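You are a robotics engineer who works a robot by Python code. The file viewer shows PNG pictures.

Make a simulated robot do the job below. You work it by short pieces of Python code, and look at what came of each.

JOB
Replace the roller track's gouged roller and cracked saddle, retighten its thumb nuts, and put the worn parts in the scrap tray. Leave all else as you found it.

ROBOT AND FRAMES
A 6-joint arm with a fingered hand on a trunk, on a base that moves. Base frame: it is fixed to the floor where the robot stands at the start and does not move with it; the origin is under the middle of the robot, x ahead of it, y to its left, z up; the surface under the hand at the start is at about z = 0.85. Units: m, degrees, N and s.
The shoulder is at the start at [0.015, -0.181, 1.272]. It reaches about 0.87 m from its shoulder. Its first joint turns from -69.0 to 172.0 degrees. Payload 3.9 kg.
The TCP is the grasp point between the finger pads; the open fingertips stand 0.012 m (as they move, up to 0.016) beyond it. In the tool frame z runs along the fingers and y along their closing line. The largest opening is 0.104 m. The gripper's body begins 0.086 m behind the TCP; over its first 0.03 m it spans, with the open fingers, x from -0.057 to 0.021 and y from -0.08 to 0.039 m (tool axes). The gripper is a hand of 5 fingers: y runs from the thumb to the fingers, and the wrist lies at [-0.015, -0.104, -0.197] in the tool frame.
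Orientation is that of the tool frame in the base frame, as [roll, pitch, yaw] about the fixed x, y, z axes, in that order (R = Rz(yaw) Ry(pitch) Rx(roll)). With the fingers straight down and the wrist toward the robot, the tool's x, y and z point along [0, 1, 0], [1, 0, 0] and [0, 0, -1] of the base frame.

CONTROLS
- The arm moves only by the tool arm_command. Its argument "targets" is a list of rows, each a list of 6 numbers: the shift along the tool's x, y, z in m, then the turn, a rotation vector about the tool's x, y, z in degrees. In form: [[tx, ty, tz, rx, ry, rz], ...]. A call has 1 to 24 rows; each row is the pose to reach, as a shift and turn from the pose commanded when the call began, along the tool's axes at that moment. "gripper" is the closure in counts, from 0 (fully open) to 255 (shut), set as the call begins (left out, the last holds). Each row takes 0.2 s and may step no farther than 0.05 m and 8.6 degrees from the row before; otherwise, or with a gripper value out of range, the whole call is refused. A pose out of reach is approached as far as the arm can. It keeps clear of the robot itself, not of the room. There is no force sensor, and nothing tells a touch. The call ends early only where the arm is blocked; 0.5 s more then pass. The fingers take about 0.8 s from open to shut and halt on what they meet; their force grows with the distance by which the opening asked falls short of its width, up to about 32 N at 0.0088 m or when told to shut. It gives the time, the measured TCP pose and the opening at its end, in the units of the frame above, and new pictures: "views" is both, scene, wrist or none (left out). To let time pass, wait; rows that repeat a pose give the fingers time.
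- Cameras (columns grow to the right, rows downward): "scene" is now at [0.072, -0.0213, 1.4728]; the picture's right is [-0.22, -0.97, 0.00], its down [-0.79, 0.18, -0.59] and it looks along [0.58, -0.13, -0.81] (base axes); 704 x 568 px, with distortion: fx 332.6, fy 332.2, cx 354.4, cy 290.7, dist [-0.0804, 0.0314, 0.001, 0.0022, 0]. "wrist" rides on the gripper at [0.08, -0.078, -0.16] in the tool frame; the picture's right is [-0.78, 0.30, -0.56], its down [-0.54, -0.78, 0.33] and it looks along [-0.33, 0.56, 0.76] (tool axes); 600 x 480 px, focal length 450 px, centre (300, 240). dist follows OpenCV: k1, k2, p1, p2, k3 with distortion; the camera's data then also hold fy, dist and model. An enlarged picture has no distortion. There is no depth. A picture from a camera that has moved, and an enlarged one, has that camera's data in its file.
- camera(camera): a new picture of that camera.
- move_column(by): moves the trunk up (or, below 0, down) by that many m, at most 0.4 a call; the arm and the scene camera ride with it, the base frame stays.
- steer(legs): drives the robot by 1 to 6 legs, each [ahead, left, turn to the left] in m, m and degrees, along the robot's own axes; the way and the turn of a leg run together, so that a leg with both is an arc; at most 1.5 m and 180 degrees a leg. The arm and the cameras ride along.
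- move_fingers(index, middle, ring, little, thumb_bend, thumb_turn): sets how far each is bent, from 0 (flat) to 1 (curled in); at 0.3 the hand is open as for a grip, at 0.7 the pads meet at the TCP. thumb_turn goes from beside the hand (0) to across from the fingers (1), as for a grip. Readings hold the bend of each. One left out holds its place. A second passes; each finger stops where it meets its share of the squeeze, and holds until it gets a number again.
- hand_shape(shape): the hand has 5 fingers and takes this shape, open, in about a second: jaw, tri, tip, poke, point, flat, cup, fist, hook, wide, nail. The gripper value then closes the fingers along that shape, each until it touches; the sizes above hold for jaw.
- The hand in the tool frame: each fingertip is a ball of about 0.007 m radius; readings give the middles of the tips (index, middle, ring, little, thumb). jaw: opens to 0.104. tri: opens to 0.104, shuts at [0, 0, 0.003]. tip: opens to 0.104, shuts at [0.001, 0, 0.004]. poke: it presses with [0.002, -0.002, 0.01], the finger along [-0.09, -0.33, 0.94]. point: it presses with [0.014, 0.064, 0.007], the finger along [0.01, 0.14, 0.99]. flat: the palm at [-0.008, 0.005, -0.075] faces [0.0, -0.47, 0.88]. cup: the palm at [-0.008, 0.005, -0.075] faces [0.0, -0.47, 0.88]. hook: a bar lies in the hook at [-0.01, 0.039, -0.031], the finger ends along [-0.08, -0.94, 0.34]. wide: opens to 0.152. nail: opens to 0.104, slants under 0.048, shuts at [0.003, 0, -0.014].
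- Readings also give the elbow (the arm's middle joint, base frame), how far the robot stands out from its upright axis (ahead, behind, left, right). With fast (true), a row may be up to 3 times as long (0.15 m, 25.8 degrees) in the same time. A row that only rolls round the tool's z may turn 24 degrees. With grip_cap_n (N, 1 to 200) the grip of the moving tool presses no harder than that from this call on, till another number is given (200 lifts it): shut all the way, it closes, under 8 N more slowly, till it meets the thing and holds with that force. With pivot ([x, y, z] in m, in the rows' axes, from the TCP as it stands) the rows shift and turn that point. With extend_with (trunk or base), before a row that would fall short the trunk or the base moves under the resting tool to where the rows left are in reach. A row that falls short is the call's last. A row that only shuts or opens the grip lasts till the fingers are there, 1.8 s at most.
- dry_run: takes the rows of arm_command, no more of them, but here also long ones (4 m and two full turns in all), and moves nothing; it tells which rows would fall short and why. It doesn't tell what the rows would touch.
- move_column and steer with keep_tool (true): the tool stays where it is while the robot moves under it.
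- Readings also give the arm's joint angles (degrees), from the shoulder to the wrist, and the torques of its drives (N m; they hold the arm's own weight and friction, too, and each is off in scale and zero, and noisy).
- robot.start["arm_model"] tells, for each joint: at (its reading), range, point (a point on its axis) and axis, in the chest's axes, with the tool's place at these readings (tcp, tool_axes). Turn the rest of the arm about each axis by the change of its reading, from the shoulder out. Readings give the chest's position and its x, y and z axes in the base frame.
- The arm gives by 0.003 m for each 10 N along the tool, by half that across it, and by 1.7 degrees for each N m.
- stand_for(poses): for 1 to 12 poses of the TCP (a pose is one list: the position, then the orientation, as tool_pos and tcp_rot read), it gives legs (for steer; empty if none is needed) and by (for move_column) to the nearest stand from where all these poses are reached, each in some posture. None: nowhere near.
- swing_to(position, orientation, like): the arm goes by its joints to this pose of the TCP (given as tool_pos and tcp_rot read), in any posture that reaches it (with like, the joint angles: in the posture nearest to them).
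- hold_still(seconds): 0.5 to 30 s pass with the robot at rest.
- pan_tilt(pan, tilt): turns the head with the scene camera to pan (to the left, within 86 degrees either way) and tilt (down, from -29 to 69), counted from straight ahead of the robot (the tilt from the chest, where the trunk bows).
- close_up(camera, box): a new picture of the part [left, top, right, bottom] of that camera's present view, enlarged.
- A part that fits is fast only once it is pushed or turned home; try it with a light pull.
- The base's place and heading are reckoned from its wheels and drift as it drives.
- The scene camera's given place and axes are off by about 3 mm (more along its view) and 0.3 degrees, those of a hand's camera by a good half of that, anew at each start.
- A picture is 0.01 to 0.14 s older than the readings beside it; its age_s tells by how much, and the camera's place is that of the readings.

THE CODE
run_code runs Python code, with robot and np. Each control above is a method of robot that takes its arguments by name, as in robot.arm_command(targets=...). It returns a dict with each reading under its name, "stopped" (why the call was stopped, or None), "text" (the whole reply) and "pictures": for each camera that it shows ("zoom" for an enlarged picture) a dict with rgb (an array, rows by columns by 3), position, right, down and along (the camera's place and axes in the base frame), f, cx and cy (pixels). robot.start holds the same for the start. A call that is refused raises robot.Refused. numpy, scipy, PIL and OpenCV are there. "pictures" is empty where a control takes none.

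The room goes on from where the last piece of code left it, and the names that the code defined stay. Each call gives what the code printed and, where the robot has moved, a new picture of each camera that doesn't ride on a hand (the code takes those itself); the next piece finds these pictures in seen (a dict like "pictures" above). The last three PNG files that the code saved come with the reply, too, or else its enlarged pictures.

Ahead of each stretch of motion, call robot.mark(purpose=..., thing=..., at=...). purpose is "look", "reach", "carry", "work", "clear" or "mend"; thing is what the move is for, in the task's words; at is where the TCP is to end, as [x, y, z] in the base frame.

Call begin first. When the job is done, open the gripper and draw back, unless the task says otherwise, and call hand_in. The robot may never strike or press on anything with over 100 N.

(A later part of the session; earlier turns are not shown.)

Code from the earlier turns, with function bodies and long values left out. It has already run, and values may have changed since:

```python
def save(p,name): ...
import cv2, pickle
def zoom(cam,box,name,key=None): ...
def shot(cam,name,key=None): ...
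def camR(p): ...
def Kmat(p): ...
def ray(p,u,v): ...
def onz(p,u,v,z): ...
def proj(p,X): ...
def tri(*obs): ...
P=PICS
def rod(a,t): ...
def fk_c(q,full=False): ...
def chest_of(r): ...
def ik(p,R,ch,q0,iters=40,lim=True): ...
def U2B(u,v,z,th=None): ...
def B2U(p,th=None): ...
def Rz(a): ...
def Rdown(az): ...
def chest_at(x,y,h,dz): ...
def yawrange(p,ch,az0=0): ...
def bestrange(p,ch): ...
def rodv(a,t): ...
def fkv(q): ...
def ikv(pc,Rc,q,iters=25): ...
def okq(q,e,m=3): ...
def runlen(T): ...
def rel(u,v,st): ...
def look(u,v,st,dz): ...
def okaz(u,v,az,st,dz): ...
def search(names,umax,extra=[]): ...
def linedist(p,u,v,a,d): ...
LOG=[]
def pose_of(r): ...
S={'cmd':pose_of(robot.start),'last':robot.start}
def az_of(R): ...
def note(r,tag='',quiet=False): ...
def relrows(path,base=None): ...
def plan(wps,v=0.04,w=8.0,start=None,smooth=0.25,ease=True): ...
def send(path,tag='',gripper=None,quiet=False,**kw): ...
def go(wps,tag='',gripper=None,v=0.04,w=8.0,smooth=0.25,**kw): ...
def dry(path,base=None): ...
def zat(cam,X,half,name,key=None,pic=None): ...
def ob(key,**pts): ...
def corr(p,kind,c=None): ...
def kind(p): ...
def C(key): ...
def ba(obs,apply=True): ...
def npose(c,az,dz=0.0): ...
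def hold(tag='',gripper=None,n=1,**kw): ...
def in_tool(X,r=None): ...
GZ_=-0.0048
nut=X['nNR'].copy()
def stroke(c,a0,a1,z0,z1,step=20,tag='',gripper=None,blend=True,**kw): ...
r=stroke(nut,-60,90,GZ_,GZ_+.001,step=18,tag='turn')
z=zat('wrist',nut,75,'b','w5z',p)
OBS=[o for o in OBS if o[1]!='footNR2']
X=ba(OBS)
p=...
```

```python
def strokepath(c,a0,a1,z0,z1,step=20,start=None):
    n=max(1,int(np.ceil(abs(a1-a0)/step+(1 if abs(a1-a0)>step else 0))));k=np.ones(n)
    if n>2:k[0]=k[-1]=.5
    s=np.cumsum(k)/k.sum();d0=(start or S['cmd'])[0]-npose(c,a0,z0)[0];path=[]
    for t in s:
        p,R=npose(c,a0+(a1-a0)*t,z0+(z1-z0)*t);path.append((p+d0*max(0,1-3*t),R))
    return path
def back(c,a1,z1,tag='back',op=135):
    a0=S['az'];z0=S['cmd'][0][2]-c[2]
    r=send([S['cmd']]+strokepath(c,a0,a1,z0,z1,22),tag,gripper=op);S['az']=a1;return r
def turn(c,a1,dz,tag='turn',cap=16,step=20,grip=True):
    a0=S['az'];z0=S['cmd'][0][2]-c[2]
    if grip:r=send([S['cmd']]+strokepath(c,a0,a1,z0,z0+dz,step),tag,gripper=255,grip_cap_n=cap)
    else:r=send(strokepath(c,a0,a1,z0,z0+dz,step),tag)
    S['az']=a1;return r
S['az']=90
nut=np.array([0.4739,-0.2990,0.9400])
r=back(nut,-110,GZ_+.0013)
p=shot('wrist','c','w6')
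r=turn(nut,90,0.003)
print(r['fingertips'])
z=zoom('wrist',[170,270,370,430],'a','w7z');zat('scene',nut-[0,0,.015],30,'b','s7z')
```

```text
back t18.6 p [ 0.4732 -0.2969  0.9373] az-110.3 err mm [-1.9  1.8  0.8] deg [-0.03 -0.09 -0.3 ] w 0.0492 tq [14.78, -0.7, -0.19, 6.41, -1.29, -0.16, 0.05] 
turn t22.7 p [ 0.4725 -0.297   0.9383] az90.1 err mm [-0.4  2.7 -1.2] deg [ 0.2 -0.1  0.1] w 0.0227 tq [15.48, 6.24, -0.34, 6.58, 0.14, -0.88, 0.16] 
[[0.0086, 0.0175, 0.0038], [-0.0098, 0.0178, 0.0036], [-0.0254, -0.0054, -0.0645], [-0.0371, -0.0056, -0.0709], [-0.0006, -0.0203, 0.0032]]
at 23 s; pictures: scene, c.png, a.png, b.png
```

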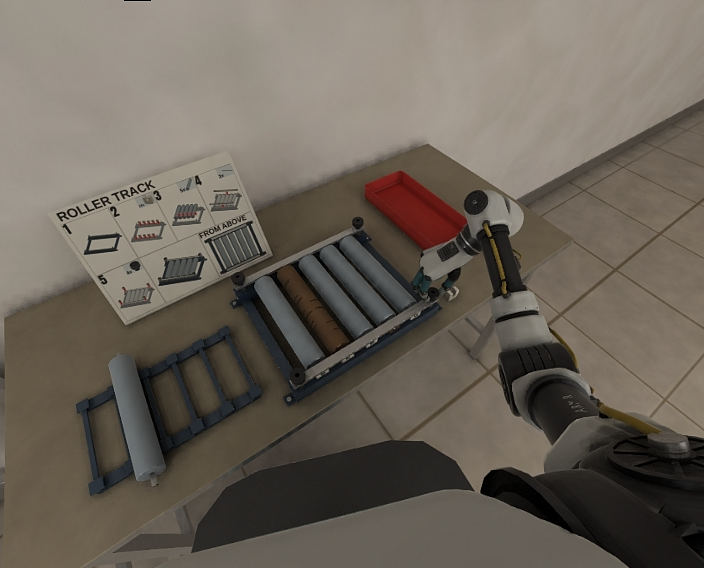

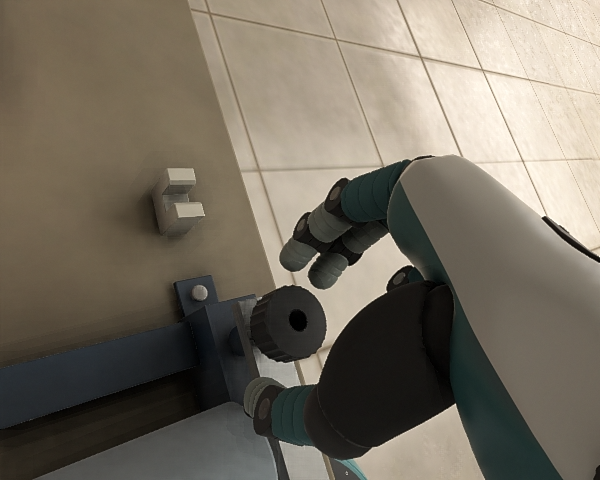

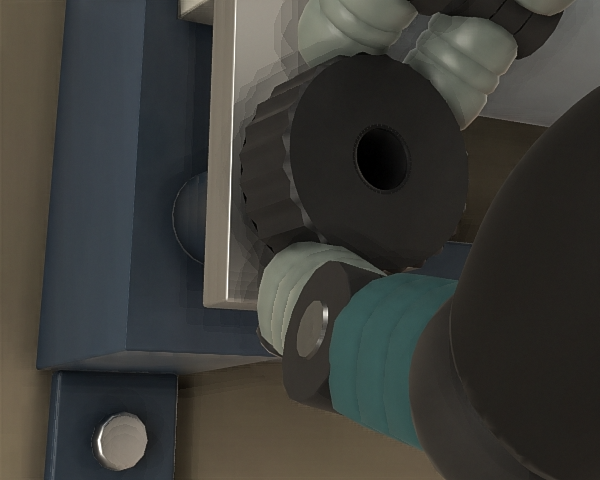

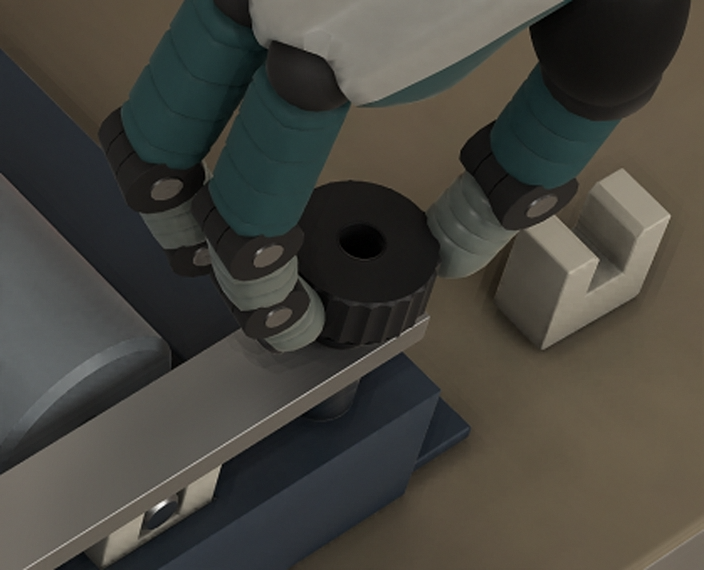

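```python
from scipy.ndimage import map_coordinates, gaussian_filter
def gray(p): return p['rgb'].astype(float).mean(2)
def circ_fit(p,X0,r,sign=1,search=0.003,z=None,arc=None):
    """centre (pixel) of a horizontal circle of radius r near X0; sign +1: darker inside"""
    g=gaussian_filter(gray(p),1.0);a=np.linspace(0,2*np.pi,72,endpoint=False) if arc is None else arc
    ring=np.c_[np.cos(a),np.sin(a),0*a];c0=proj(p,X0)
    pin=proj(p,X0+ring*(r-.00035))-c0;pout=proj(p,X0+ring*(r+.00035))-c0
    sc=p['f']/np.linalg.norm(X0-p['position']);best=np.zeros(2)
    for rad,st in((search*sc,max(1,search*sc/25)),(3,0.25)):
        d=np.arange(-rad,rad+1e-6,st);D=np.stack(np.meshgrid(d,d),-1).reshape(-1,2)+best
        I=lambda q:map_coordinates(g,[(c0[1]+D[:,None,1]+q[None,:,1]),(c0[0]+D[:,None,0]+q[None,:,0])],order=1,mode='nearest')
        i,o=I(pin),I(pout);s=(sign*(o-i)/(o+i+10)).mean(1);best=D[s.argmax()]
    return c0+best,s.max()
def on_axis(p,u,v,xy):
    o,d=ray(p,u,v);t=((np.array(xy[:2])-o[:2])@d[:2])/(d[:2]@d[:2]);return o+d*t
def shiftcam(p,obs):
    """translate camera so that known points fit: obs=[(X,u,v)]"""
    A=np.eye(3)*0.02;b=np.zeros(3)
    for Xk,u,v in obs:
        o,d=ray(p,u,v);M=np.eye(3)-np.outer(d,d);A+=M;b+=M@(np.array(Xk)-o)
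    q=dict(p);q['position']=np.array(p['position'])+np.linalg.solve(A,b);return q
def match(pa,uv,pb,guess=None,h=22,s=40):
    ga,gb=gray(pa).astype(np.float32),gray(pb).astype(np.float32);u,v=map(int,np.round(uv));g=(u,v) if guess is None else tuple(map(int,np.round(guess)))
    T=ga[v-h:v+h+1,u-h:u+h+1];x0,y0=max(0,g[0]-h-s),max(0,g[1]-h-s);I=gb[y0:g[1]+h+s+1,x0:g[0]+h+s+1]
    m=cv2.matchTemplate(I,T,cv2.TM_CCOEFF_NORMED);j,i=np.unravel_index(m.argmax(),m.shape)
    def sub(a,b,c):return 0.5*(a-c)/(a-2*b+c)
    di=sub(m[j,i-1],m[j,i],m[j,i+1]) if 0<i<m.shape[1]-1 else 0;dj=sub(m[j-1,i],m[j,i],m[j+1,i]) if 0<j<m.shape[0]-1 else 0
    return np.array([x0+i+di+h+uv[0]-u,y0+j+dj+h+uv[1]-v]),m.max()
def nr_height(key,zg):
    p=C(key);a,_=match(P['w7z'],(126,349),P[key]);b,_=match(P['w7z'],(123,441),P[key],h=30)
    q=shiftcam(p,[(X['railNR'],*a),(X['boltNR'],*b)]);c,s=circ_fit(q,np.r_[nut[:2],zg],.004,search=.004)
    return on_axis(q,*c,nut),c.round(1),round(s,2)
print(nr_height('w7z',.942))
q=shiftcam(C('w5a'),[(X['railNR'],209,208),(X['boltNR'],201,351)]);q5=C('w5z');q5['position']=q['position'];c,s=circ_fit(q5,nut+[0,0,.001],.004);print(on_axis(q5,*c,nut),c)
h=0.002
r=back(nut,-110,GZ_+h)
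r=turn(nut,90,0.004)
z=zoom('wrist',[170,270,370,430],'a','w8z');print(nr_height('w8z',.943))
```

```text
(array([ 0.474 , -0.2991,  0.9418]), array([381.3, 159.6]), np.float64(0.38))
[ 0.4739 -0.299   0.9406] [327.2612 232.7639]
back t26.5 p [ 0.4731 -0.2985  0.9391] az-110.4 err mm [-2.   0.2  1.9] deg [-0.03 -0.09 -0.4 ] w 0.0492 tq [15.53, 0.05, -0.39, 5.67, -1.25, -0.17, 0.0] 
turn t30.4 p [ 0.4735 -0.2977  0.9399] az89.9 err mm [ 0.6  2.  -1.3] deg [ 0.2 -0.  -0.1] w 0.0241 tq [17.84, 7.85, -0.29, 6.95, 0.02, 0.28, 0.05] 
(array([ 0.474 , -0.2991,  0.9426]), array([385.8, 163.7]), np.float64(0.38))
at 30 s; pictures: scene, a.png
```

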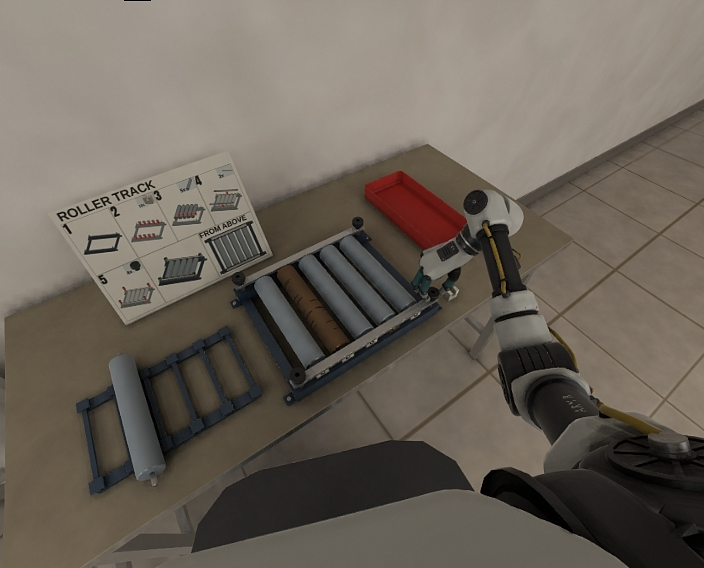

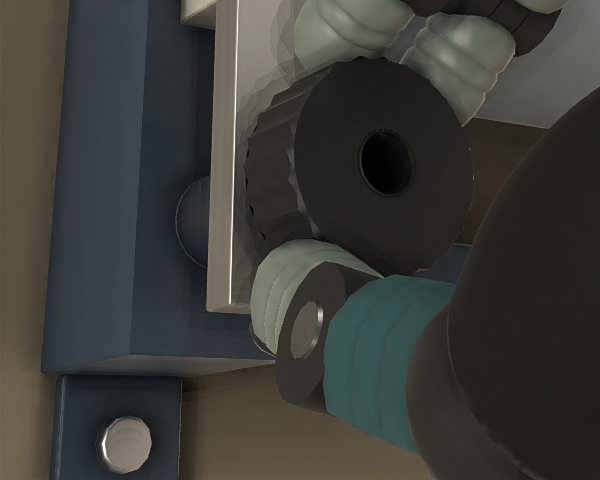

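```python
zt=0.9426;nst=3
for k in range(4):
    r=back(nut,-110,GZ_+zt-.940-.0007)
    r=turn(nut,90,0.0042);nst+=1
    z=zoom('wrist',[170,270,370,430],'a','w9z');hh=nr_height('w9z',zt+.002);print(nst,hh)
    d=hh[0][2]-zt;zt=hh[0][2]
    if d>0.0014 or d<0.0003:break
zat('scene',nut-[0,0,.015],30,'b','s9z')
```

```text
back t34.2 p [ 0.474  -0.298   0.9386] az-109.9 err mm [-1.1  0.7  1.5] deg [-0.13 -0.06  0.1 ] w 0.049 tq [15.34, 0.17, -0.39, 6.38, -1.24, -0.16, 0.04] 
turn t38.3 p [ 0.4737 -0.297   0.9405] az90.4 err mm [ 0.8  2.7 -0.8] deg [0.3 0.  0.4] w 0.0227 tq [15.17, 7.33, -0.25, 7.11, 0.25, -0.63, 0.18] 
4 (array([ 0.4739, -0.299 ,  0.9429]), array([379.9, 160.6]), np.float64(0.38))
back t42.3 p [ 0.4747 -0.2979  0.9389] az-110.1 err mm [-0.4  0.8  1.5] deg [-0.06  0.13 -0.1 ] w 0.0489 tq [15.56, -0.12, -0.46, 5.88, -1.26, -0.08, 0.01] 
turn t46.5 p [ 0.4729 -0.2975  0.9409] az90.1 err mm [ 0.   2.2 -0.7] deg [0.1 0.2 0.1] w 0.022 tq [15.72, 7.06, -0.5, 7.08, -0.05, -0.72, 0.14] 
5 (array([ 0.4738, -0.2989,  0.9438]), array([385.7, 159.1]), np.float64(0.39))
back t50.4 p [ 0.4741 -0.2966  0.9391] az-110.1 err mm [-1.   2.1  0.8] deg [ 0.03  0.09 -0.1 ] w 0.0493 tq [15.48, -0.11, -0.31, 5.99, -1.26, -0.04, -0.01] 
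turn t54.3 p [ 0.4718 -0.2973  0.943 ] az89.9 err mm [-1.1  2.4  0.5] deg [ 0.2 -0.1 -0.1] w 0.0221 tq [15.06, 6.36, -0.41, 5.98, -0.02, 0.09, 0.05] 
6 (array([ 0.4739, -0.299 ,  0.9463]), array([387.9, 162.3]), np.float64(0.39))
at 54 s; pictures: scene, a.png, b.png
```

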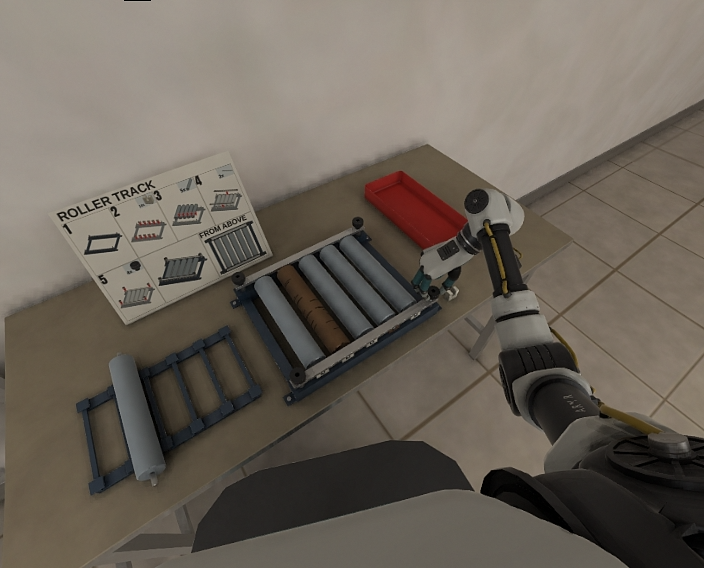

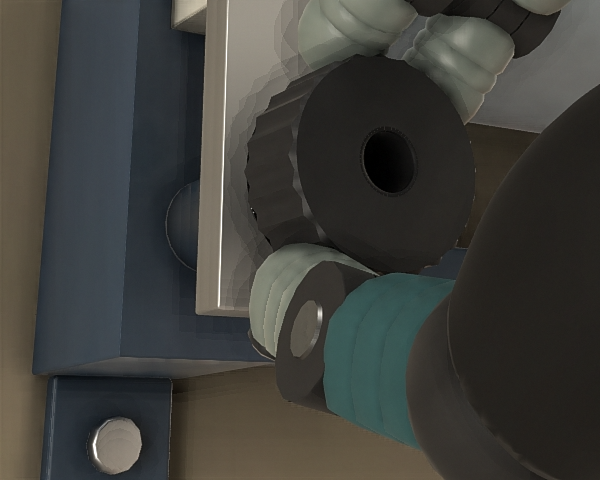

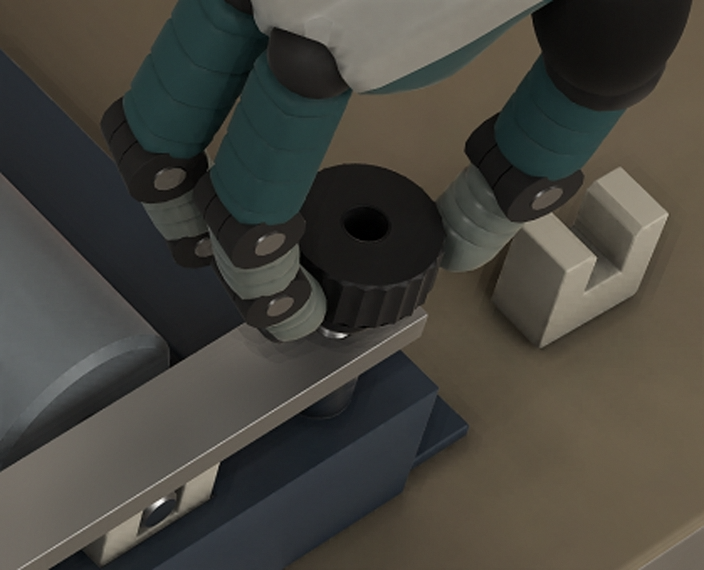

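```python
park={}
park['NR']=U2B(0.425,-0.533,0.85)
robot.mark(purpose='carry',thing='near right thumb nut',at=(park['NR']+[0,0,.025]).tolist())
p0,R0=S['cmd']
r=go([(p0+[0,0,.028],R0)],'lift',v=0.007)
z=zoom('wrist',[170,270,370,430],'a','w10z');zat('scene',nut-[0,0,.005],30,'b','s10z')
s1=shot('scene','x','s10')
print('tray bottom left edge',[B2U(onz(C('w_far'),*uv,.85)) for uv in((334,5),(346,470))])
zoom('scene',[355,160,495,273],'c','s10tray')
```

```text
lift t55.9 p [ 0.4723 -0.2986  0.9698] az89.7 err mm [-0.6  1.1 -0.7] deg [ 0.1 -0.  -0.3] w 0.0212 tq [15.02, 6.18, -0.42, 5.73, 0.21, 0.2, 0.02] 
tray bottom left edge [array([ 0.7757, -0.5953,  0.85  ]), array([ 0.4669, -0.5949,  0.85  ])]
at 56 s; pictures: scene, b.png, x.png, c.png
```

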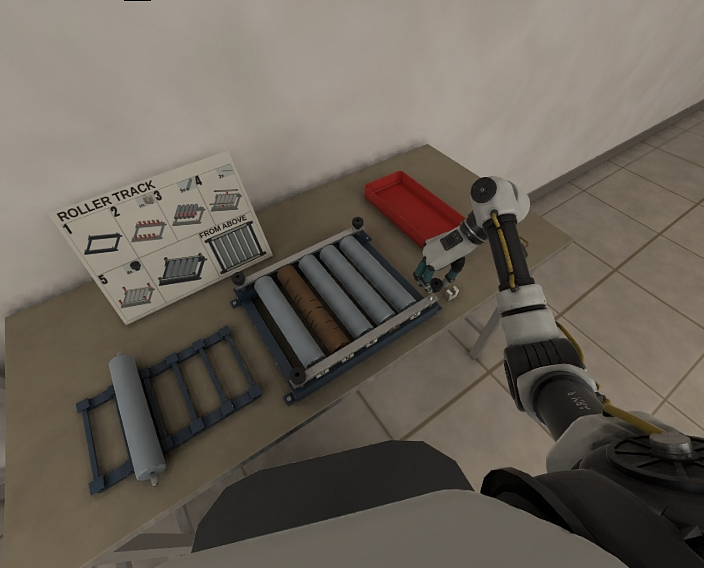

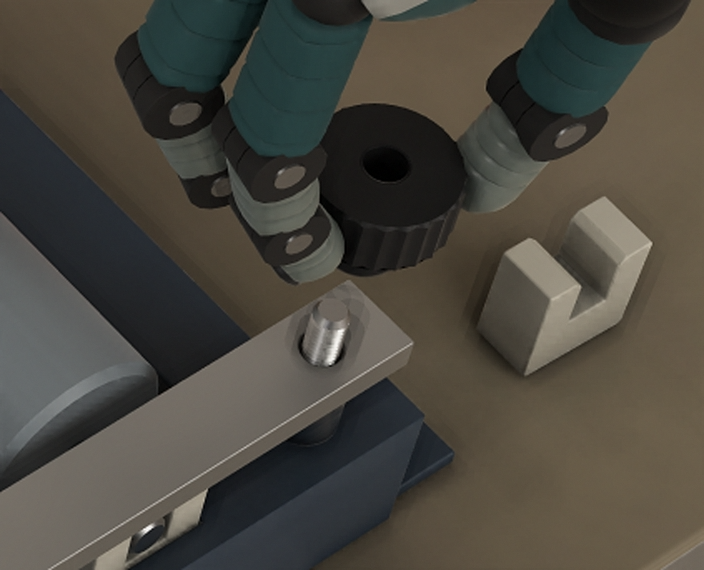

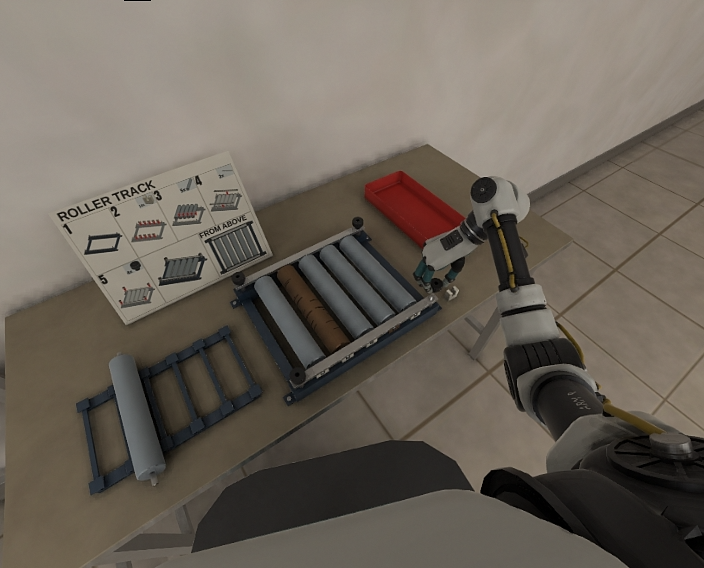

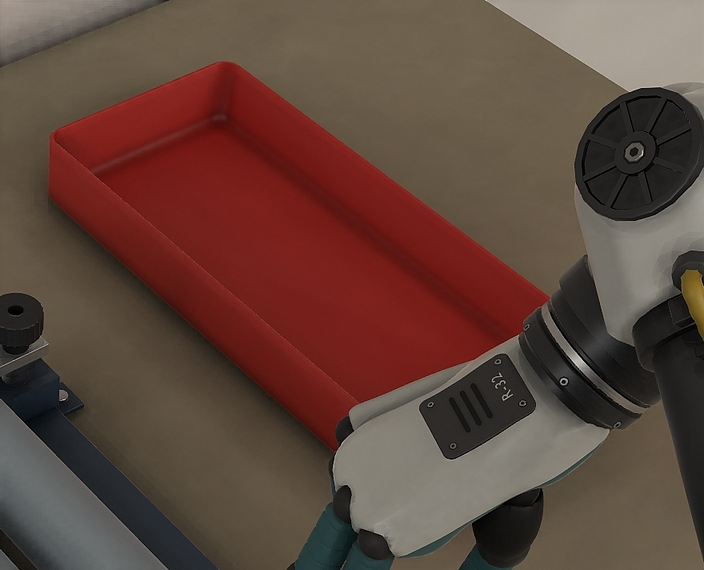

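```python
sz=shiftcam(C('s10z'),[(X['railNR'],424,416),(X['footNR'],453,456),(X['sLn'],552,287),(X['sRn'],651,243)])
print('stud top',on_axis(sz,331,311,nut),'hole',on_axis(sz,323,349,nut))
wz=C('w10z');c,s=circ_fit(wz,np.r_[nut[:2],.974],.004,search=.004);print(c,s)
Xn,e=tri((wz,*c),(C('s10z'),384,164));print(Xn,e,in_tool(Xn))
def onv(p,u,v,vv):
    o,d=ray(p,u,v);ou,du=B2U(o),B2U(d);return ou+du*(vv-ou[1])/du[1]
print('rim',onv(C('w_far'),389,5,-.595),onv(C('w_far'),413,440,-.595),onv(C('s10tray'),52,135,-.595),onv(C('s10tray'),358,402,-.595))
for z in(.895,.9):print([B2U(onz(C('s10tray'),*uv,z)) for uv in((52,131),(226,60),(358,402),(548,297))],B2U(onz(C('s_tray'),470,432,z)))
tgt=park['NR']+[0,0,.028]
for a in(70,60,50):print(a,ik(tgt,Rdown(a),chest_of(S['last']),S['last']['joint angles'],100,False))
```

```text
stud top [ 0.474  -0.2989  0.9266] hole [ 0.4736 -0.2995  0.9139]
[385.7688 165.218 ] 0.3522631769330549
[ 0.474  -0.3006  0.9737] [0.0006, 0.0006] [-0.0018 -0.0019 -0.0039]
rim [ 0.7239 -0.595   0.8998] [ 0.4587 -0.595   0.8996] [ 0.7971 -0.595   0.9045] [ 0.4962 -0.595   0.901 ]
[array([ 0.8116, -0.6057,  0.895 ]), array([ 0.8102, -0.755 ,  0.895 ]), array([ 0.5003, -0.6001,  0.895 ]), array([ 0.5033, -0.7573,  0.895 ])] [ 0.4383 -0.5976  0.895 ]
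[array([ 0.8059, -0.6014,  0.9   ]), array([ 0.8044, -0.7496,  0.9   ]), array([ 0.4969, -0.5958,  0.9   ]), array([ 0.4999, -0.7518,  0.9   ])] [ 0.435  -0.5928  0.9   ]
70 (array([ 60.5156,  18.3302,   0.    ,  14.7451,  46.1098, -79.73  , -97.9926]), np.float64(0.03934803021825337))
60 (array([ 59.8603,  18.879 ,   0.    ,  14.7451,  47.6342, -72.7971, -90.0436]), np.float64(0.018834180765669596))
50 (array([ 49.609 ,  19.4103,   0.    ,  32.9736,  48.0809, -71.3438, -74.0622]), np.float64(1.388379717788359e-07))
at 56 s; pictures: none, as the robot has not moved
```

```python
park['NR']=U2B(0.415,-0.532,0.85)
pk=park['NR'];a=25
print(ik(pk+[0,0,.024],Rdown(a),chest_of(S['last']),S['last']['joint angles'],100,False))
robot.mark(purpose='carry',thing='near right thumb nut',at=(pk+[0,0,.024]).tolist())
path=plan([npose(pk,a+8,0.10),npose(pk,a,0.045)],v=0.035)
path+=plan([npose(pk,a,0.0238)],v=0.007,start=path[-1])
r=send(path,'set NR')
z=zoom('wrist',[200,250,400,410],'a','w11z')
```

```text
(array([ 31.5962,  18.7761,   0.    ,  61.8369,  37.7888, -64.2567, -37.9616]), np.float64(2.6225419438489847e-07))
set NR t59.3 p [ 0.5807 -0.34    0.8742] az24.6 err mm [0.1 1.3 0.4] deg [-0.08  0.18 -0.4 ] w 0.0217 tq [15.34, 5.22, -0.36, 6.48, -0.29, 0.67, 0.01]
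at 59 s; pictures: scene, a.png
```

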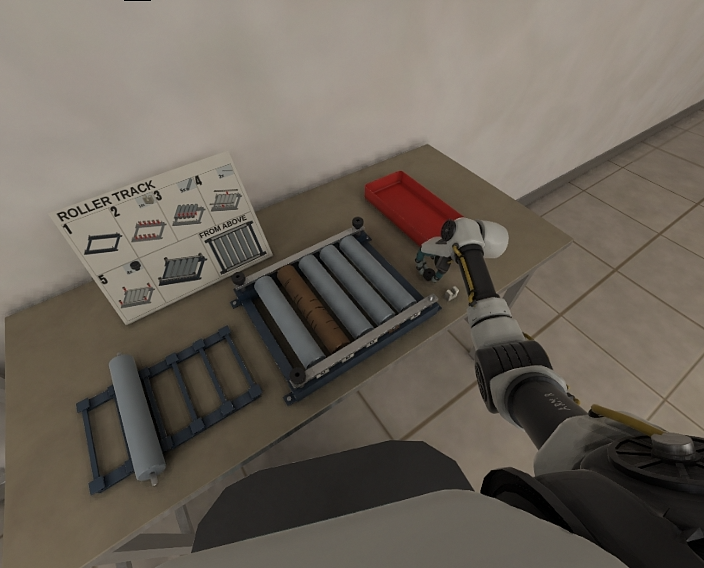

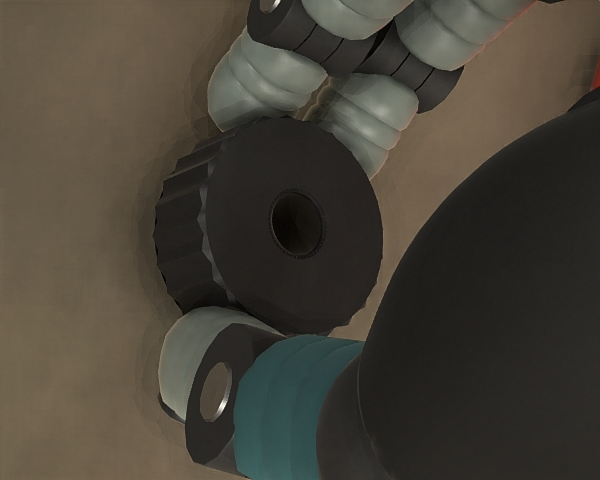

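```python
UN=dict(NR=(.3305,-.4525),NL=(.3305,-.097),FL=(.631,-.097),FR=(.631,-.4525))
def anyaz(u,v,st,dz,n=5):
    return look(u,v,st,dz)[1]>=n*10
def search2(nuts,fixed,anys,umax=-0.02,dzs=(0.08,0.04,0.0),vmax=0.0):
    out=[]
    for dz in dzs:
     for h in range(0,56,5):
      for u0 in np.arange(-0.3,umax+1e-6,0.02):
        for v0 in np.arange(-0.7,vmax+1e-6,0.02):
            st=(u0,v0,h)
            if not all(any(okaz(u,v,a,st,dz) for a in azs) for u,v,azs in fixed):continue
            if not all(anyaz(u,v,st,dz) for u,v in anys):continue
            rs=[look(*UN[n],st,dz)[1] for n in nuts]
            # margin: share of neighbouring stands that work as well
            m=np.mean([all(any(okaz(u,v,a,(u0+du,v0+dv,h),dz) for a in azs) for u,v,azs in fixed) and all(look(*UN[n],(u0+du,v0+dv,h),dz)[1]>=min(r_,180) for n,r_ in zip(nuts,rs)) for du in(-.03,0,.03) for dv in(-.03,0,.03)])
            out.append((min(rs+[200]),round(m,2),dz,np.round(st,2).tolist(),[int(x) for x in rs]))
    out.sort(key=lambda t:(-t[0],-t[1],-t[2]));return out
sets=dict(
 A=(['NL'],[(.33,-.275,[0]),(.46,.054,[90])],[(.315,-.005)]),
 N=(['NL','NR'],[(.33,-.275,[0])],[(.315,-.005),(.415,-.532)]),
 N2=(['NL','NR'],[(.33,-.275,[0]),(.46,.054,[90])],[(.315,-.005),(.415,-.532)]),
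 F=(['FL','FR'],[(.631,-.275,[0]),(.46,.119,[90])],[(.625,-.005),(.6,-.535)]),
 F2=(['FL','FR'],[(.631,-.275,[0]),(.46,.054,[90])],[(.625,-.005),(.6,-.535)]),
 T=([],[(.48,-.21,[90]),(.48,-.34,[90]),(.61,-.672,[90]),(.33,-.34,[0,90]),(.334,-.54,[0,90])],[]),
 T2=([],[(.48,-.21,[-90]),(.48,-.34,[-90]),(.61,-.672,[-90]),(.33,-.34,[0,90,-90]),(.334,-.54,[0,90,-90])],[]),
 S=([],[(.48,-.21,[90]),(.46,.21,[90])],[]))
for k,a in sets.items():
    o=search2(*a);print(k,len(o))
    for x in o[:6]:print('   ',x)
```

```text
A 310
    (np.float64(200.0), np.float64(0.67), 0.08, [-0.12, -0.34, 55.0], [200])
    (np.float64(200.0), np.float64(0.44), 0.08, [-0.1, -0.34, 55.0], [200])
    (np.float64(200.0), np.float64(0.33), 0.08, [-0.18, -0.14, 35.0], [200])
    (np.float64(200.0), np.float64(0.33), 0.08, [-0.16, -0.18, 35.0], [200])
    (np.float64(200.0), np.float64(0.33), 0.08, [-0.14, -0.3, 50.0], [200])
    (np.float64(200.0), np.float64(0.33), 0.08, [-0.12, -0.3, 50.0], [200])
N 1445
    (200, np.float64(0.78), 0.08, [-0.22, -0.04, 15.0], [220, 220])
    (np.float64(200.0), np.float64(0.78), 0.08, [-0.2, 0.0, 15.0], [200, 220])
    (np.float64(200.0), np.float64(0.78), 0.08, [-0.26, -0.12, 20.0], [200, 210])
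    (200, np.float64(0.78), 0.08, [-0.26, -0.08, 20.0], [230, 220])
    (200, np.float64(0.78), 0.08, [-0.24, -0.08, 20.0], [220, 220])
    (200, np.float64(0.78), 0.08, [-0.24, -0.06, 20.0], [220, 220])
N2 63
    (np.float64(90.0), np.float64(0.11), 0.08, [-0.14, -0.02, 10.0], [90, 210])
    (np.float64(80.0), np.float64(0.11), 0.08, [-0.14, 0.0, 15.0], [190, 80])
    (np.float64(80.0), np.float64(0.11), 0.08, [-0.12, 0.0, 15.0], [110, 80])
    (np.float64(70.0), np.float64(0.11), 0.08, [-0.14, -0.06, 15.0], [90, 70])
    (np.float64(70.0), np.float64(0.11), 0.08, [-0.14, -0.08, 20.0], [100, 70])
    (np.float64(70.0), np.float64(0.11), 0.0, [-0.18, 0.0, 15.0], [170, 70])
F 363
    (np.float64(190.0), np.float64(0.22), 0.08, [-0.02, -0.14, 30.0], [190, 200])
    (np.float64(180.0), np.float64(0.11), 0.0, [-0.04, -0.1, 25.0], [190, 180])
    (np.float64(180.0), np.float64(0.11), 0.0, [-0.06, -0.12, 30.0], [180, 180])
    (np.float64(170.0), np.float64(0.33), 0.08, [-0.02, -0.2, 35.0], [170, 220])
    (np.float64(170.0), np.float64(0.33), 0.04, [-0.06, -0.12, 30.0], [170, 170])
    (np.float64(170.0), np.float64(0.22), 0.08, [-0.04, -0.14, 30.0], [170, 180])
F2 471
    (np.float64(190.0), np.float64(0.44), 0.08, [-0.02, -0.14, 30.0], [190, 200])
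    (np.float64(190.0), np.float64(0.44), 0.04, [-0.02, -0.14, 25.0], [190, 210])
    (np.float64(190.0), np.float64(0.11), 0.0, [-0.02, -0.14, 25.0], [200, 190])
    (np.float64(180.0), np.float64(0.33), 0.04, [-0.02, -0.12, 25.0], [180, 190])
    (np.float64(180.0), np.float64(0.22), 0.0, [-0.06, -0.12, 30.0], [180, 180])
    (np.float64(180.0), np.float64(0.11), 0.0, [-0.04, -0.1, 25.0], [190, 180])
T 128
    (200, np.float64(0.78), 0.04, [-0.08, -0.6, 50.0], [])
    (200, np.float64(0.67), 0.08, [-0.04, -0.48, 40.0], [])
    (200, np.float64(0.67), 0.08, [-0.06, -0.52, 45.0], [])
    (200, np.float64(0.67), 0.08, [-0.06, -0.52, 50.0], [])
    (200, np.float64(0.56), 0.08, [-0.08, -0.52, 40.0], [])
    (200, np.float64(0.56), 0.08, [-0.08, -0.5, 45.0], [])
T2 0
S 422
    (200, np.float64(1.0), 0.08, [-0.06, 0.0, 25.0], [])
    (200, np.float64(1.0), 0.08, [-0.08, -0.04, 30.0], [])
    (200, np.float64(1.0), 0.08, [-0.08, -0.1, 35.0], [])
    (200, np.float64(1.0), 0.04, [-0.1, -0.04, 30.0], [])
    (200, np.float64(0.89), 0.08, [-0.08, 0.0, 25.0], [])
    (200, np.float64(0.89), 0.08, [-0.06, -0.02, 25.0], [])
at 59 s; pictures: none, as the robot has not moved
```

```python
CHT=chest_of(S['last'])
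ODO0=np.array(S['last']['robot x, y, heading'])
CHR=(Rz(-ODO0[2])@(CHT[0]-[ODO0[0],ODO0[1],0]),Rz(-ODO0[2])@CHT[1])   # chest in robot frame, trunk up
def chest_st(st): return Rz(st[2])@CHR[0]+[st[0],st[1],0],Rz(st[2])@CHR[1]   # in track frame
def azrange(u,v,z,st,m=2):
    ch=chest_st(st);ok=[]
    A=np.arange(-170,171,5)+st[2];pc=np.tile(ch[1].T@(np.array([u,v,z])-ch[0]),(len(A),1));Rc=np.array([ch[1].T@Rdown(a) for a in A])
    q0=np.array([[30,15,0,75,0,-90,-(a-st[2])*.9] for a in A],float);q,e=ikv(pc,Rc,q0,40);o=okq(q,e,m)
    runs=[];s=None
    for a,b in zip(list(A)+[A[-1]+5],list(o)+[False]):
        if b and s is None:s=a
        if not b and s is not None:runs.append((int(s),int(a-5)));s=None
    return runs
for st in[(-.16,-.14,30),(-.17,-.16,34),(-.17,-.14,32),(-.18,-.16,34),(-.17,-.18,36)]:
    print(st,'NL',azrange(.3305,-.097,.94,st),azrange(.3305,-.097,.98,st),'bar',azrange(.33,-.275,.915,st),azrange(.33,-.275,.97,st),'park',azrange(.46,.054,.88,st),'npark',azrange(.315,-.005,.875,st))
robot.mark(purpose='clear',thing='near right thumb nut',at=(park['NR']+[0,0,.12]).tolist())
p0,R0=S['cmd']
path=[S['cmd']]+plan([(p0+[0,0,.06],R0),(p0+[-.02,.01,.11],Rdown(10))],v=0.03)
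r=send(path,'up',gripper=125)
z=zat('wrist',park['NR']+[0,0,.028],60,'a','w12z')
zat('scene',park['NR']+[0,0,.02],30,'b','s12z')
```

```text
(-0.16, -0.14, 30) NL [(-80, 125)] [(-70, 115)] bar [(-75, 140)] [(-60, 30), (80, 135)] park [(-25, 85)] npark [(-120, -95), (25, 155), (190, 195)]
(-0.17, -0.16, 34) NL [(-76, 129)] [(-66, 124)] bar [(-71, 144)] [(-56, 19), (89, 144)] park [(-21, 84)] npark [(-111, -66), (4, 184)]
(-0.17, -0.14, 32) NL [(-73, 127)] [(-68, 122)] bar [(-73, 142)] [(-58, 17), (87, 142)] park [(-23, 82)] npark [(-123, -73), (7, 157), (187, 192)]
(-0.18, -0.16, 34) NL [(-76, 129)] [(-66, 124)] bar [(-71, 144)] [(-56, 24), (84, 139)] park [(-16, 79)] npark [(-106, -51), (-11, 174)]
(-0.17, -0.18, 36) NL [(-74, 131)] [(-64, 126)] bar [(-69, 146)] [(-54, 26), (91, 146)] park [(-14, 81)] npark [(-104, -59), (1, 176)]
up t61.9 p [ 0.5617 -0.33    0.9836] az9.8 err mm [ 1.1  1.3 -0.2] deg [-0.28 -0.15 -0.2 ] w 0.0533 tq [15.19, 5.23, -0.61, 6.3, -0.55, 0.7, -0.02]
at 62 s; pictures: scene, a.png, b.png
```

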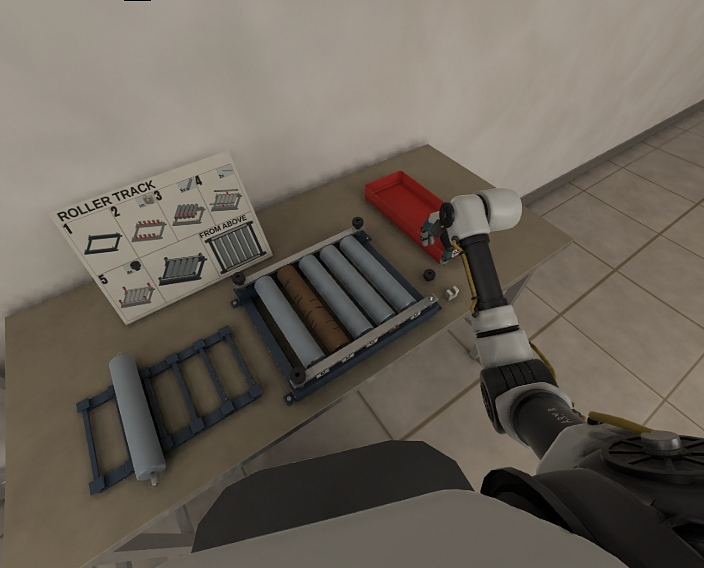

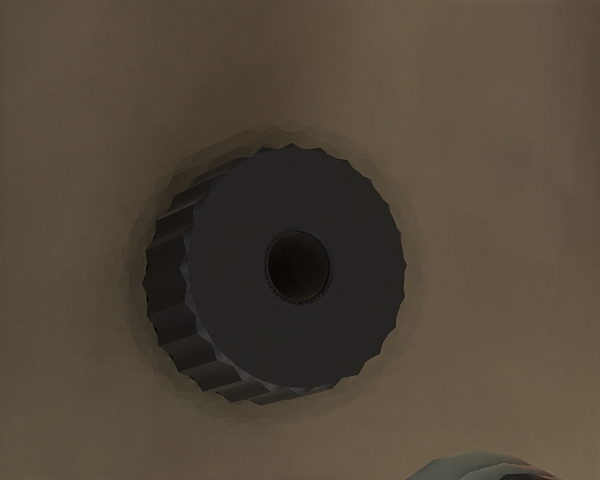

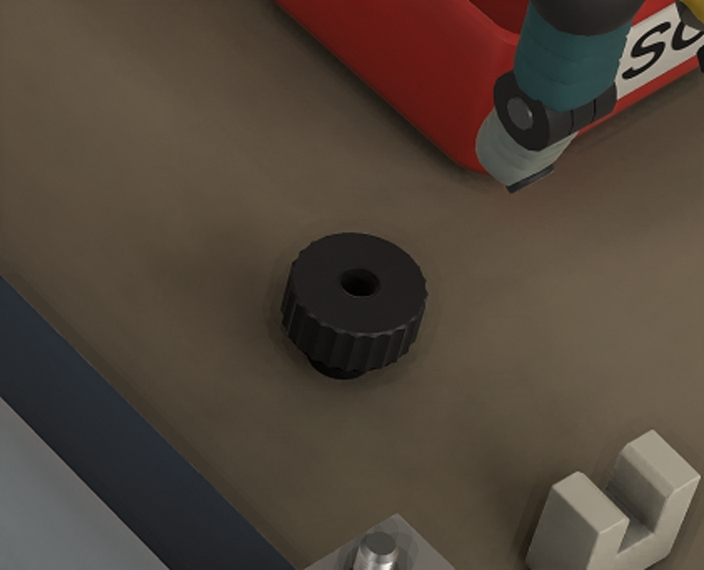

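```python
s=C(shot('scene','x','s13'))
LM={}
for n,(u,v) in dict(NL=(.3305,-.097),FL=(.631,-.097),FR=(.631,-.4525)).items():
    z=zat('scene',U2B(u,v,.905),30,{'NL':'a','FL':'b','FR':'c'}[n],'s13'+n)
    c,sc=circ_fit(C(z),U2B(u,v,.94),.004,search=.004);print(n,c,sc,onz(C(z),*c,.94),B2U(onz(C(z),*c,.94)))
```

```text
NL [322.628  206.5477] 0.2885276924242787 [0.343  0.0309 0.94  ] [ 0.3303 -0.0976  0.94  ]
FL [303.462  174.7123] 0.39623727860046565 [0.6244 0.1425 0.94  ] [ 0.633  -0.0974  0.94  ]
FR [337.6478 171.7752] 0.3602311280785442 [ 0.7565 -0.1871  0.94  ] [ 0.6345 -0.4525  0.94  ]
at 62 s; pictures: a.png, b.png, c.png
```

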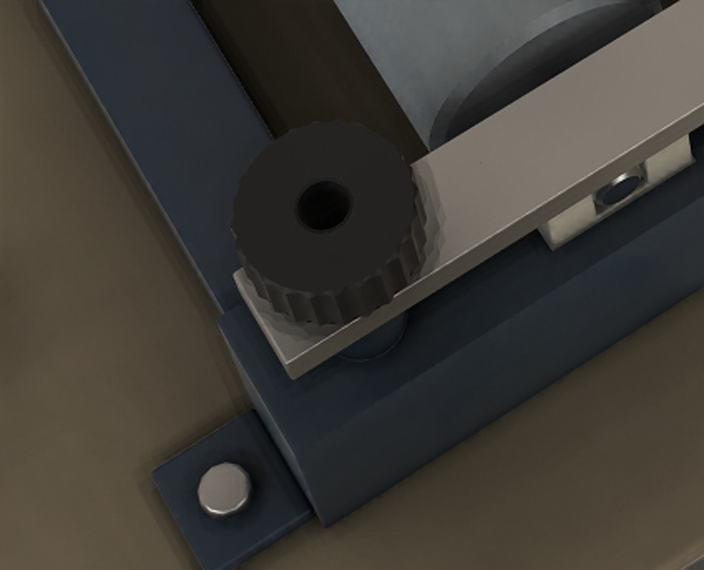

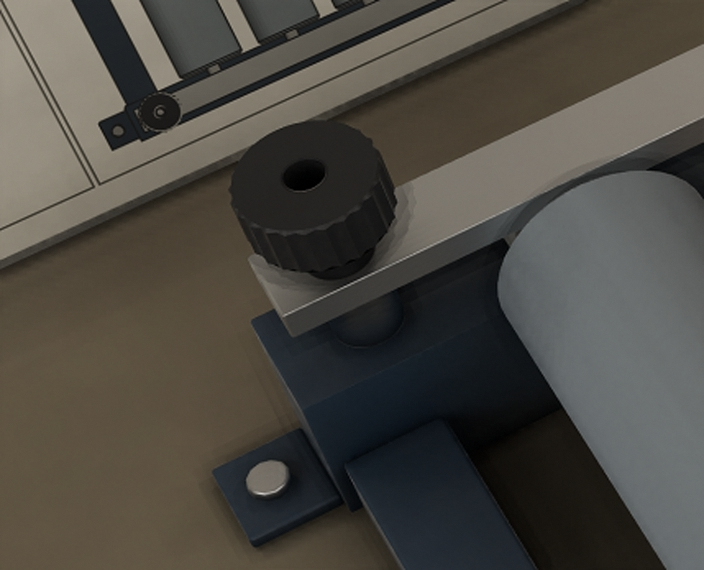

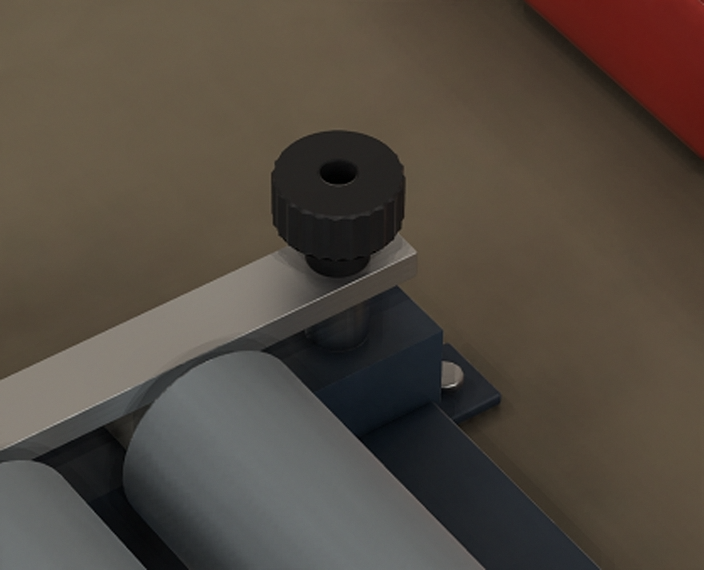

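```python
for n,k,uv,z in(('boltNL','s13NL',(225,488),.857),('boltFL','s13FL',(268,478),.857),('boltFR','s13FR',(448,374),.857),('railNLo','s13NL',(298,447),.89),('railNLi','s13NL',(218,320),.89),('railFLo','s13FL',(251,321),.89),('railFLi','s13FL',(304,405),.89),('railFRi','s13FR',(443,331),.89),('barNLo','s13NL',(289,364),.9125),('barNLi','s13NL',(233,274),.9125)):
    print(n,B2U(onz(C(k),*uv,z)))
UC,VC=0.482,-0.275
STUD={n:np.array([UC+su*.1515,VC+sv*.1775,0]) for n,su,sv in(('NR',-1,-1),('NL',-1,1),('FL',1,1),('FR',1,-1))}
G={'th':21.6,'t':np.zeros(3)}     # track frame -> odometry frame
def W(u,v=None,z=None):
    p=np.array(u,float) if v is None else np.array([u,v,z],float);return Rz(G['th'])@p+G['t']
def Wi(p): return Rz(-G['th'])@(np.array(p,float)-G['t'])
def A_(a): return a+G['th']
def stand_now():
    x,y,h=S['last']['robot x, y, heading'];q=Wi([x,y,0]);return (q[0],q[1],h-G['th'])
def to_robot_now(p_track,az_track,st):
    """pose to take now so that, after driving to st, the tool is at p_track"""
    x,y,h=S['last']['robot x, y, heading'];pr=Rz(-st[2])@(np.array(p_track)-[st[0],st[1],0])
    return Rz(h)@pr+[x,y,0],Rdown(az_track-st[2]+h)
def leg_to(st):
    s=stand_now();d=(Rz(-s[2])@[st[0]-s[0],st[1]-s[1],0])[:2];t=np.radians(st[2]-s[2])
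    if abs(t)>1e-4:d=np.linalg.solve(np.array([[np.sin(t),-(1-np.cos(t))],[1-np.cos(t),np.sin(t)]])/t,d)
    return [float(d[0]),float(d[1]),float(np.degrees(t))]
def drive(st,**kw):
    x,y,h=S['last']['robot x, y, heading'];p,R=S['cmd'];pr=Rz(-h)@(p-[x,y,0]);Rr=Rz(-h)@R
    leg=leg_to(st);r=robot.steer(legs=[leg],**kw);x,y,h=r['robot x, y, heading']
    if not kw.get('keep_tool'):S['cmd']=(Rz(h)@pr+[x,y,0],Rz(h)@Rr)
    note(r,'drive');print('leg',np.round(leg,3),'now',np.round(stand_now(),4),r['stands out'],r['stopped']);return r
stA=(-.16,-.15,32)
robot.mark(purpose='reach',thing='near left thumb nut',at=W(STUD['NL']+[0,0,.935]).tolist())
wp=to_robot_now(STUD['NL']+[0,0,1.0],-50,stA);print(wp[0],az_of(wp[1]))
path=plan([wp]);print(dry(path))
r=send(path,'pre')
r=drive(stA);print(r['text'])
r=note(robot.pan_tilt(pan=-35,tilt=48))
```

```text
boltNL [ 0.3301 -0.0643  0.857 ]
boltFL [ 0.6322 -0.0637  0.857 ]
boltFR [ 0.6334 -0.487   0.857 ]
railNLo [ 0.3161 -0.0772  0.89  ]
railNLi [ 0.3446 -0.0763  0.89  ]
railFLo [ 0.6472 -0.0759  0.89  ]
railFLi [ 0.6187 -0.0767  0.89  ]
railFRi [ 0.6189 -0.4738  0.89  ]
barNLo [ 0.3208 -0.0816  0.9125]
barNLi [ 0.3406 -0.0812  0.9125]
[ 0.4449 -0.2173  1.    ] -82.1
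would fall short: row 9, 10, 11, 12, 13 (row 9: the arm would meet the robot's body; short by 0.012 m and 7.0 degrees; no clear posture reaches the last pose from here; it does with the base 0.0 m ahead and 0.1 to the left; it does with the tool turned by [2.0, -15.0, 0.0] degrees about the base axes; with extend_with the robot looks for a place from which the rows are in reach)
fingertips at the last pose, as now bent (base frame): [[0.458, -0.248, 0.997], [0.441, -0.25, 0.996], [0.419, -0.212, 1.057], [0.408, -0.212, 1.063], [0.44, -0.182, 0.998]]
pre t63.9 p [ 0.4876 -0.2569  0.9955] az-48.8 err mm [ 42.7 -39.6  -4.5] deg [ 0.13 -0.28 33.3 ] w 0.0533 tq [12.42, -1.12, -0.27, 6.39, -1.05, 0.64, 0.07] 
drive t67.2 p [0.4028 0.0442 0.9957] az5.2 err mm [57.7  5.6 -4.3] deg [ 0.1  -0.02 33.1 ] w 0.0533 tq [12.4, -1.94, -0.34, 6.24, -1.2, 0.64, 0.05] 
leg [-0.18  -0.138 53.7  ] now [-0.1549 -0.148  32.5   ] [0.537, 0.284, 0.284, 0.319] None
clock: 67.2
tool_pos: [0.4028, 0.0442, 0.9957]
tcp_rot: [-180.0, -0.1, 95.2]
grip_width: 0.0533
shape: tri
bend: [0.49, 0.49, 0.95, 0.96, 0.51, 1.0]
fingertips: [[0.0089, 0.034, 0.0035], [-0.0084, 0.0345, 0.0049], [-0.0243, -0.0069, -0.0548], [-0.0365, -0.0078, -0.0624], [-0.0004, -0.034, 0.0034]]
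joint angles: [18.3, -9.5, 0.0, 100.7, -36.3, -91.2, 39.5]
joint torques: [12.4, -1.94, -0.34, 6.24, -1.2, 0.64, 0.05]
elbow: [0.0949, -0.1579, 1.049]
trunk travel left (down, up): [-0.453, 0.004]
robot x, y, heading: [-0.0896, -0.1946, 54.1]
stands out: [0.537, 0.284, 0.284, 0.319]
chest position: [-0.106, -0.2234, 1.3497]
chest axes: [[0.5892, 0.808, -0.0007], [-0.808, 0.5892, 0.0019], [0.002, -0.0005, 1.0]]
head pan, tilt: [-12.8, 52.7]
 t68.4 p [0.4026 0.0446 0.9957] az5.2 err mm [57.5  6.  -4.3] deg [ 0.1  -0.02 33.1 ] w 0.0533 tq [12.42, -1.45, -0.61, 6.17, -1.07, 0.63, 0.07]
at 68 s; pictures: scene
```

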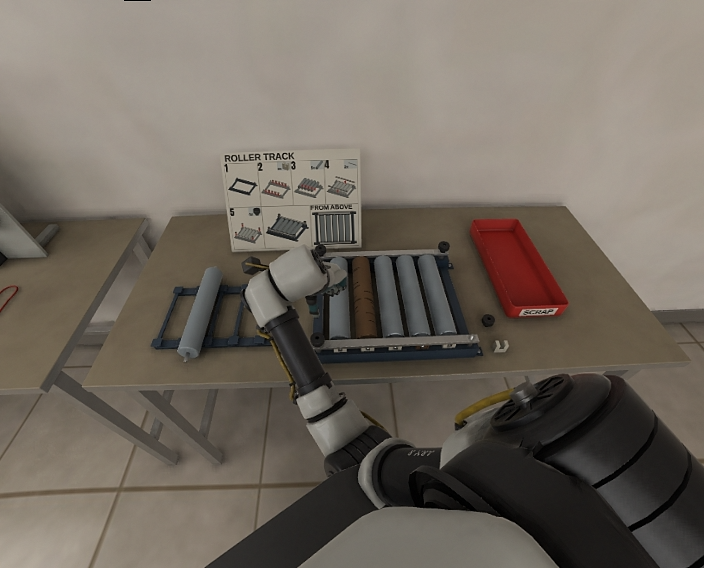

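```python
print([l for l in LOG if l[0]=='pre'][-1][1]['text'][:400])
import re
def cmd_probe():
    t=robot.dry_run(targets=[[0,0,0,0,0,0]]);return t
t=cmd_probe();print(t.keys());print(t['text'])
p,R=pose_of(S['last']);print(np.array(S['last']['fingertips'])@R.T+p)
S['cmd']=(p,Rdown(az_of(R)))
LM={'boltNL':(.3305,-.0637,.857),'boltFL':(.6335,-.0637,.857),'boltNR':(.3305,-.4863,.857),'boltFR':(.6335,-.4863,.857)}
s=C(shot('scene','x','s14'))
obs=[]
for n in('NL','FR'):
    z=C(zat('scene',W(STUD[n]+[0,0,.92]),30,{'NL':'a','FR':'b'}[n],'s14'+n,s))
    c,sc=circ_fit(z,W(STUD[n]+[0,0,.94]),.004,search=.015);print(n,c,sc,Wi(onz(z,*c,.94))-STUD[n])
z=C(zat('scene',W(STUD['NR']+[0,0,.90]),30,'c','s14NR',s));print(proj(z,W(STUD['NR']+[0,0,.926])))
```

```text
clock: 63.9
tool_pos: [0.4876, -0.2569, 0.9955]
tcp_rot: [-180.0, -0.3, 41.2]
grip_width: 0.0533
shape: tri
bend: [0.49, 0.49, 0.95, 0.96, 0.51, 1.0]
fingertips: [[0.0089, 0.034, 0.0035], [-0.0084, 0.0345, 0.0049], [-0.0243, -0.0069, -0.0548], [-0.0365, -0.0078, -0.0624], [-0.0004, -0.034, 0.0034]]
joint angles: [18.3, -9.6, 0.0, 100.8, -36.4, -91.3, 39.7]
joint torques: [12.42, -1.12, -0.27, 6.39
dict_keys(['stopped', 'text', 'every row is in reach', 'fingertips at the last pose, as now bent (base frame)', 'pictures'])
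every row is in reach
fingertips at the last pose, as now bent (base frame): [[0.435, 0.057, 0.991], [0.437, 0.039, 0.99], [0.397, 0.019, 1.05], [0.397, 0.008, 1.057], [0.368, 0.041, 0.992]]
[[0.4357 0.0566 0.9922]
 [0.4377 0.0394 0.9908]
 [0.3979 0.0197 1.0505]
 [0.3982 0.0074 1.058 ]
 [0.3688 0.0411 0.9923]]
NL [342.5441 222.1742] 0.3953633865555961 [ 0.001  -0.0003  0.94  ]
FR [364.6766 221.5949] 0.3486412018998305 [ 0.0021 -0.0008  0.94  ]
[378.2962 208.7231]
at 68 s; pictures: scene, a.png, b.png, c.png
```

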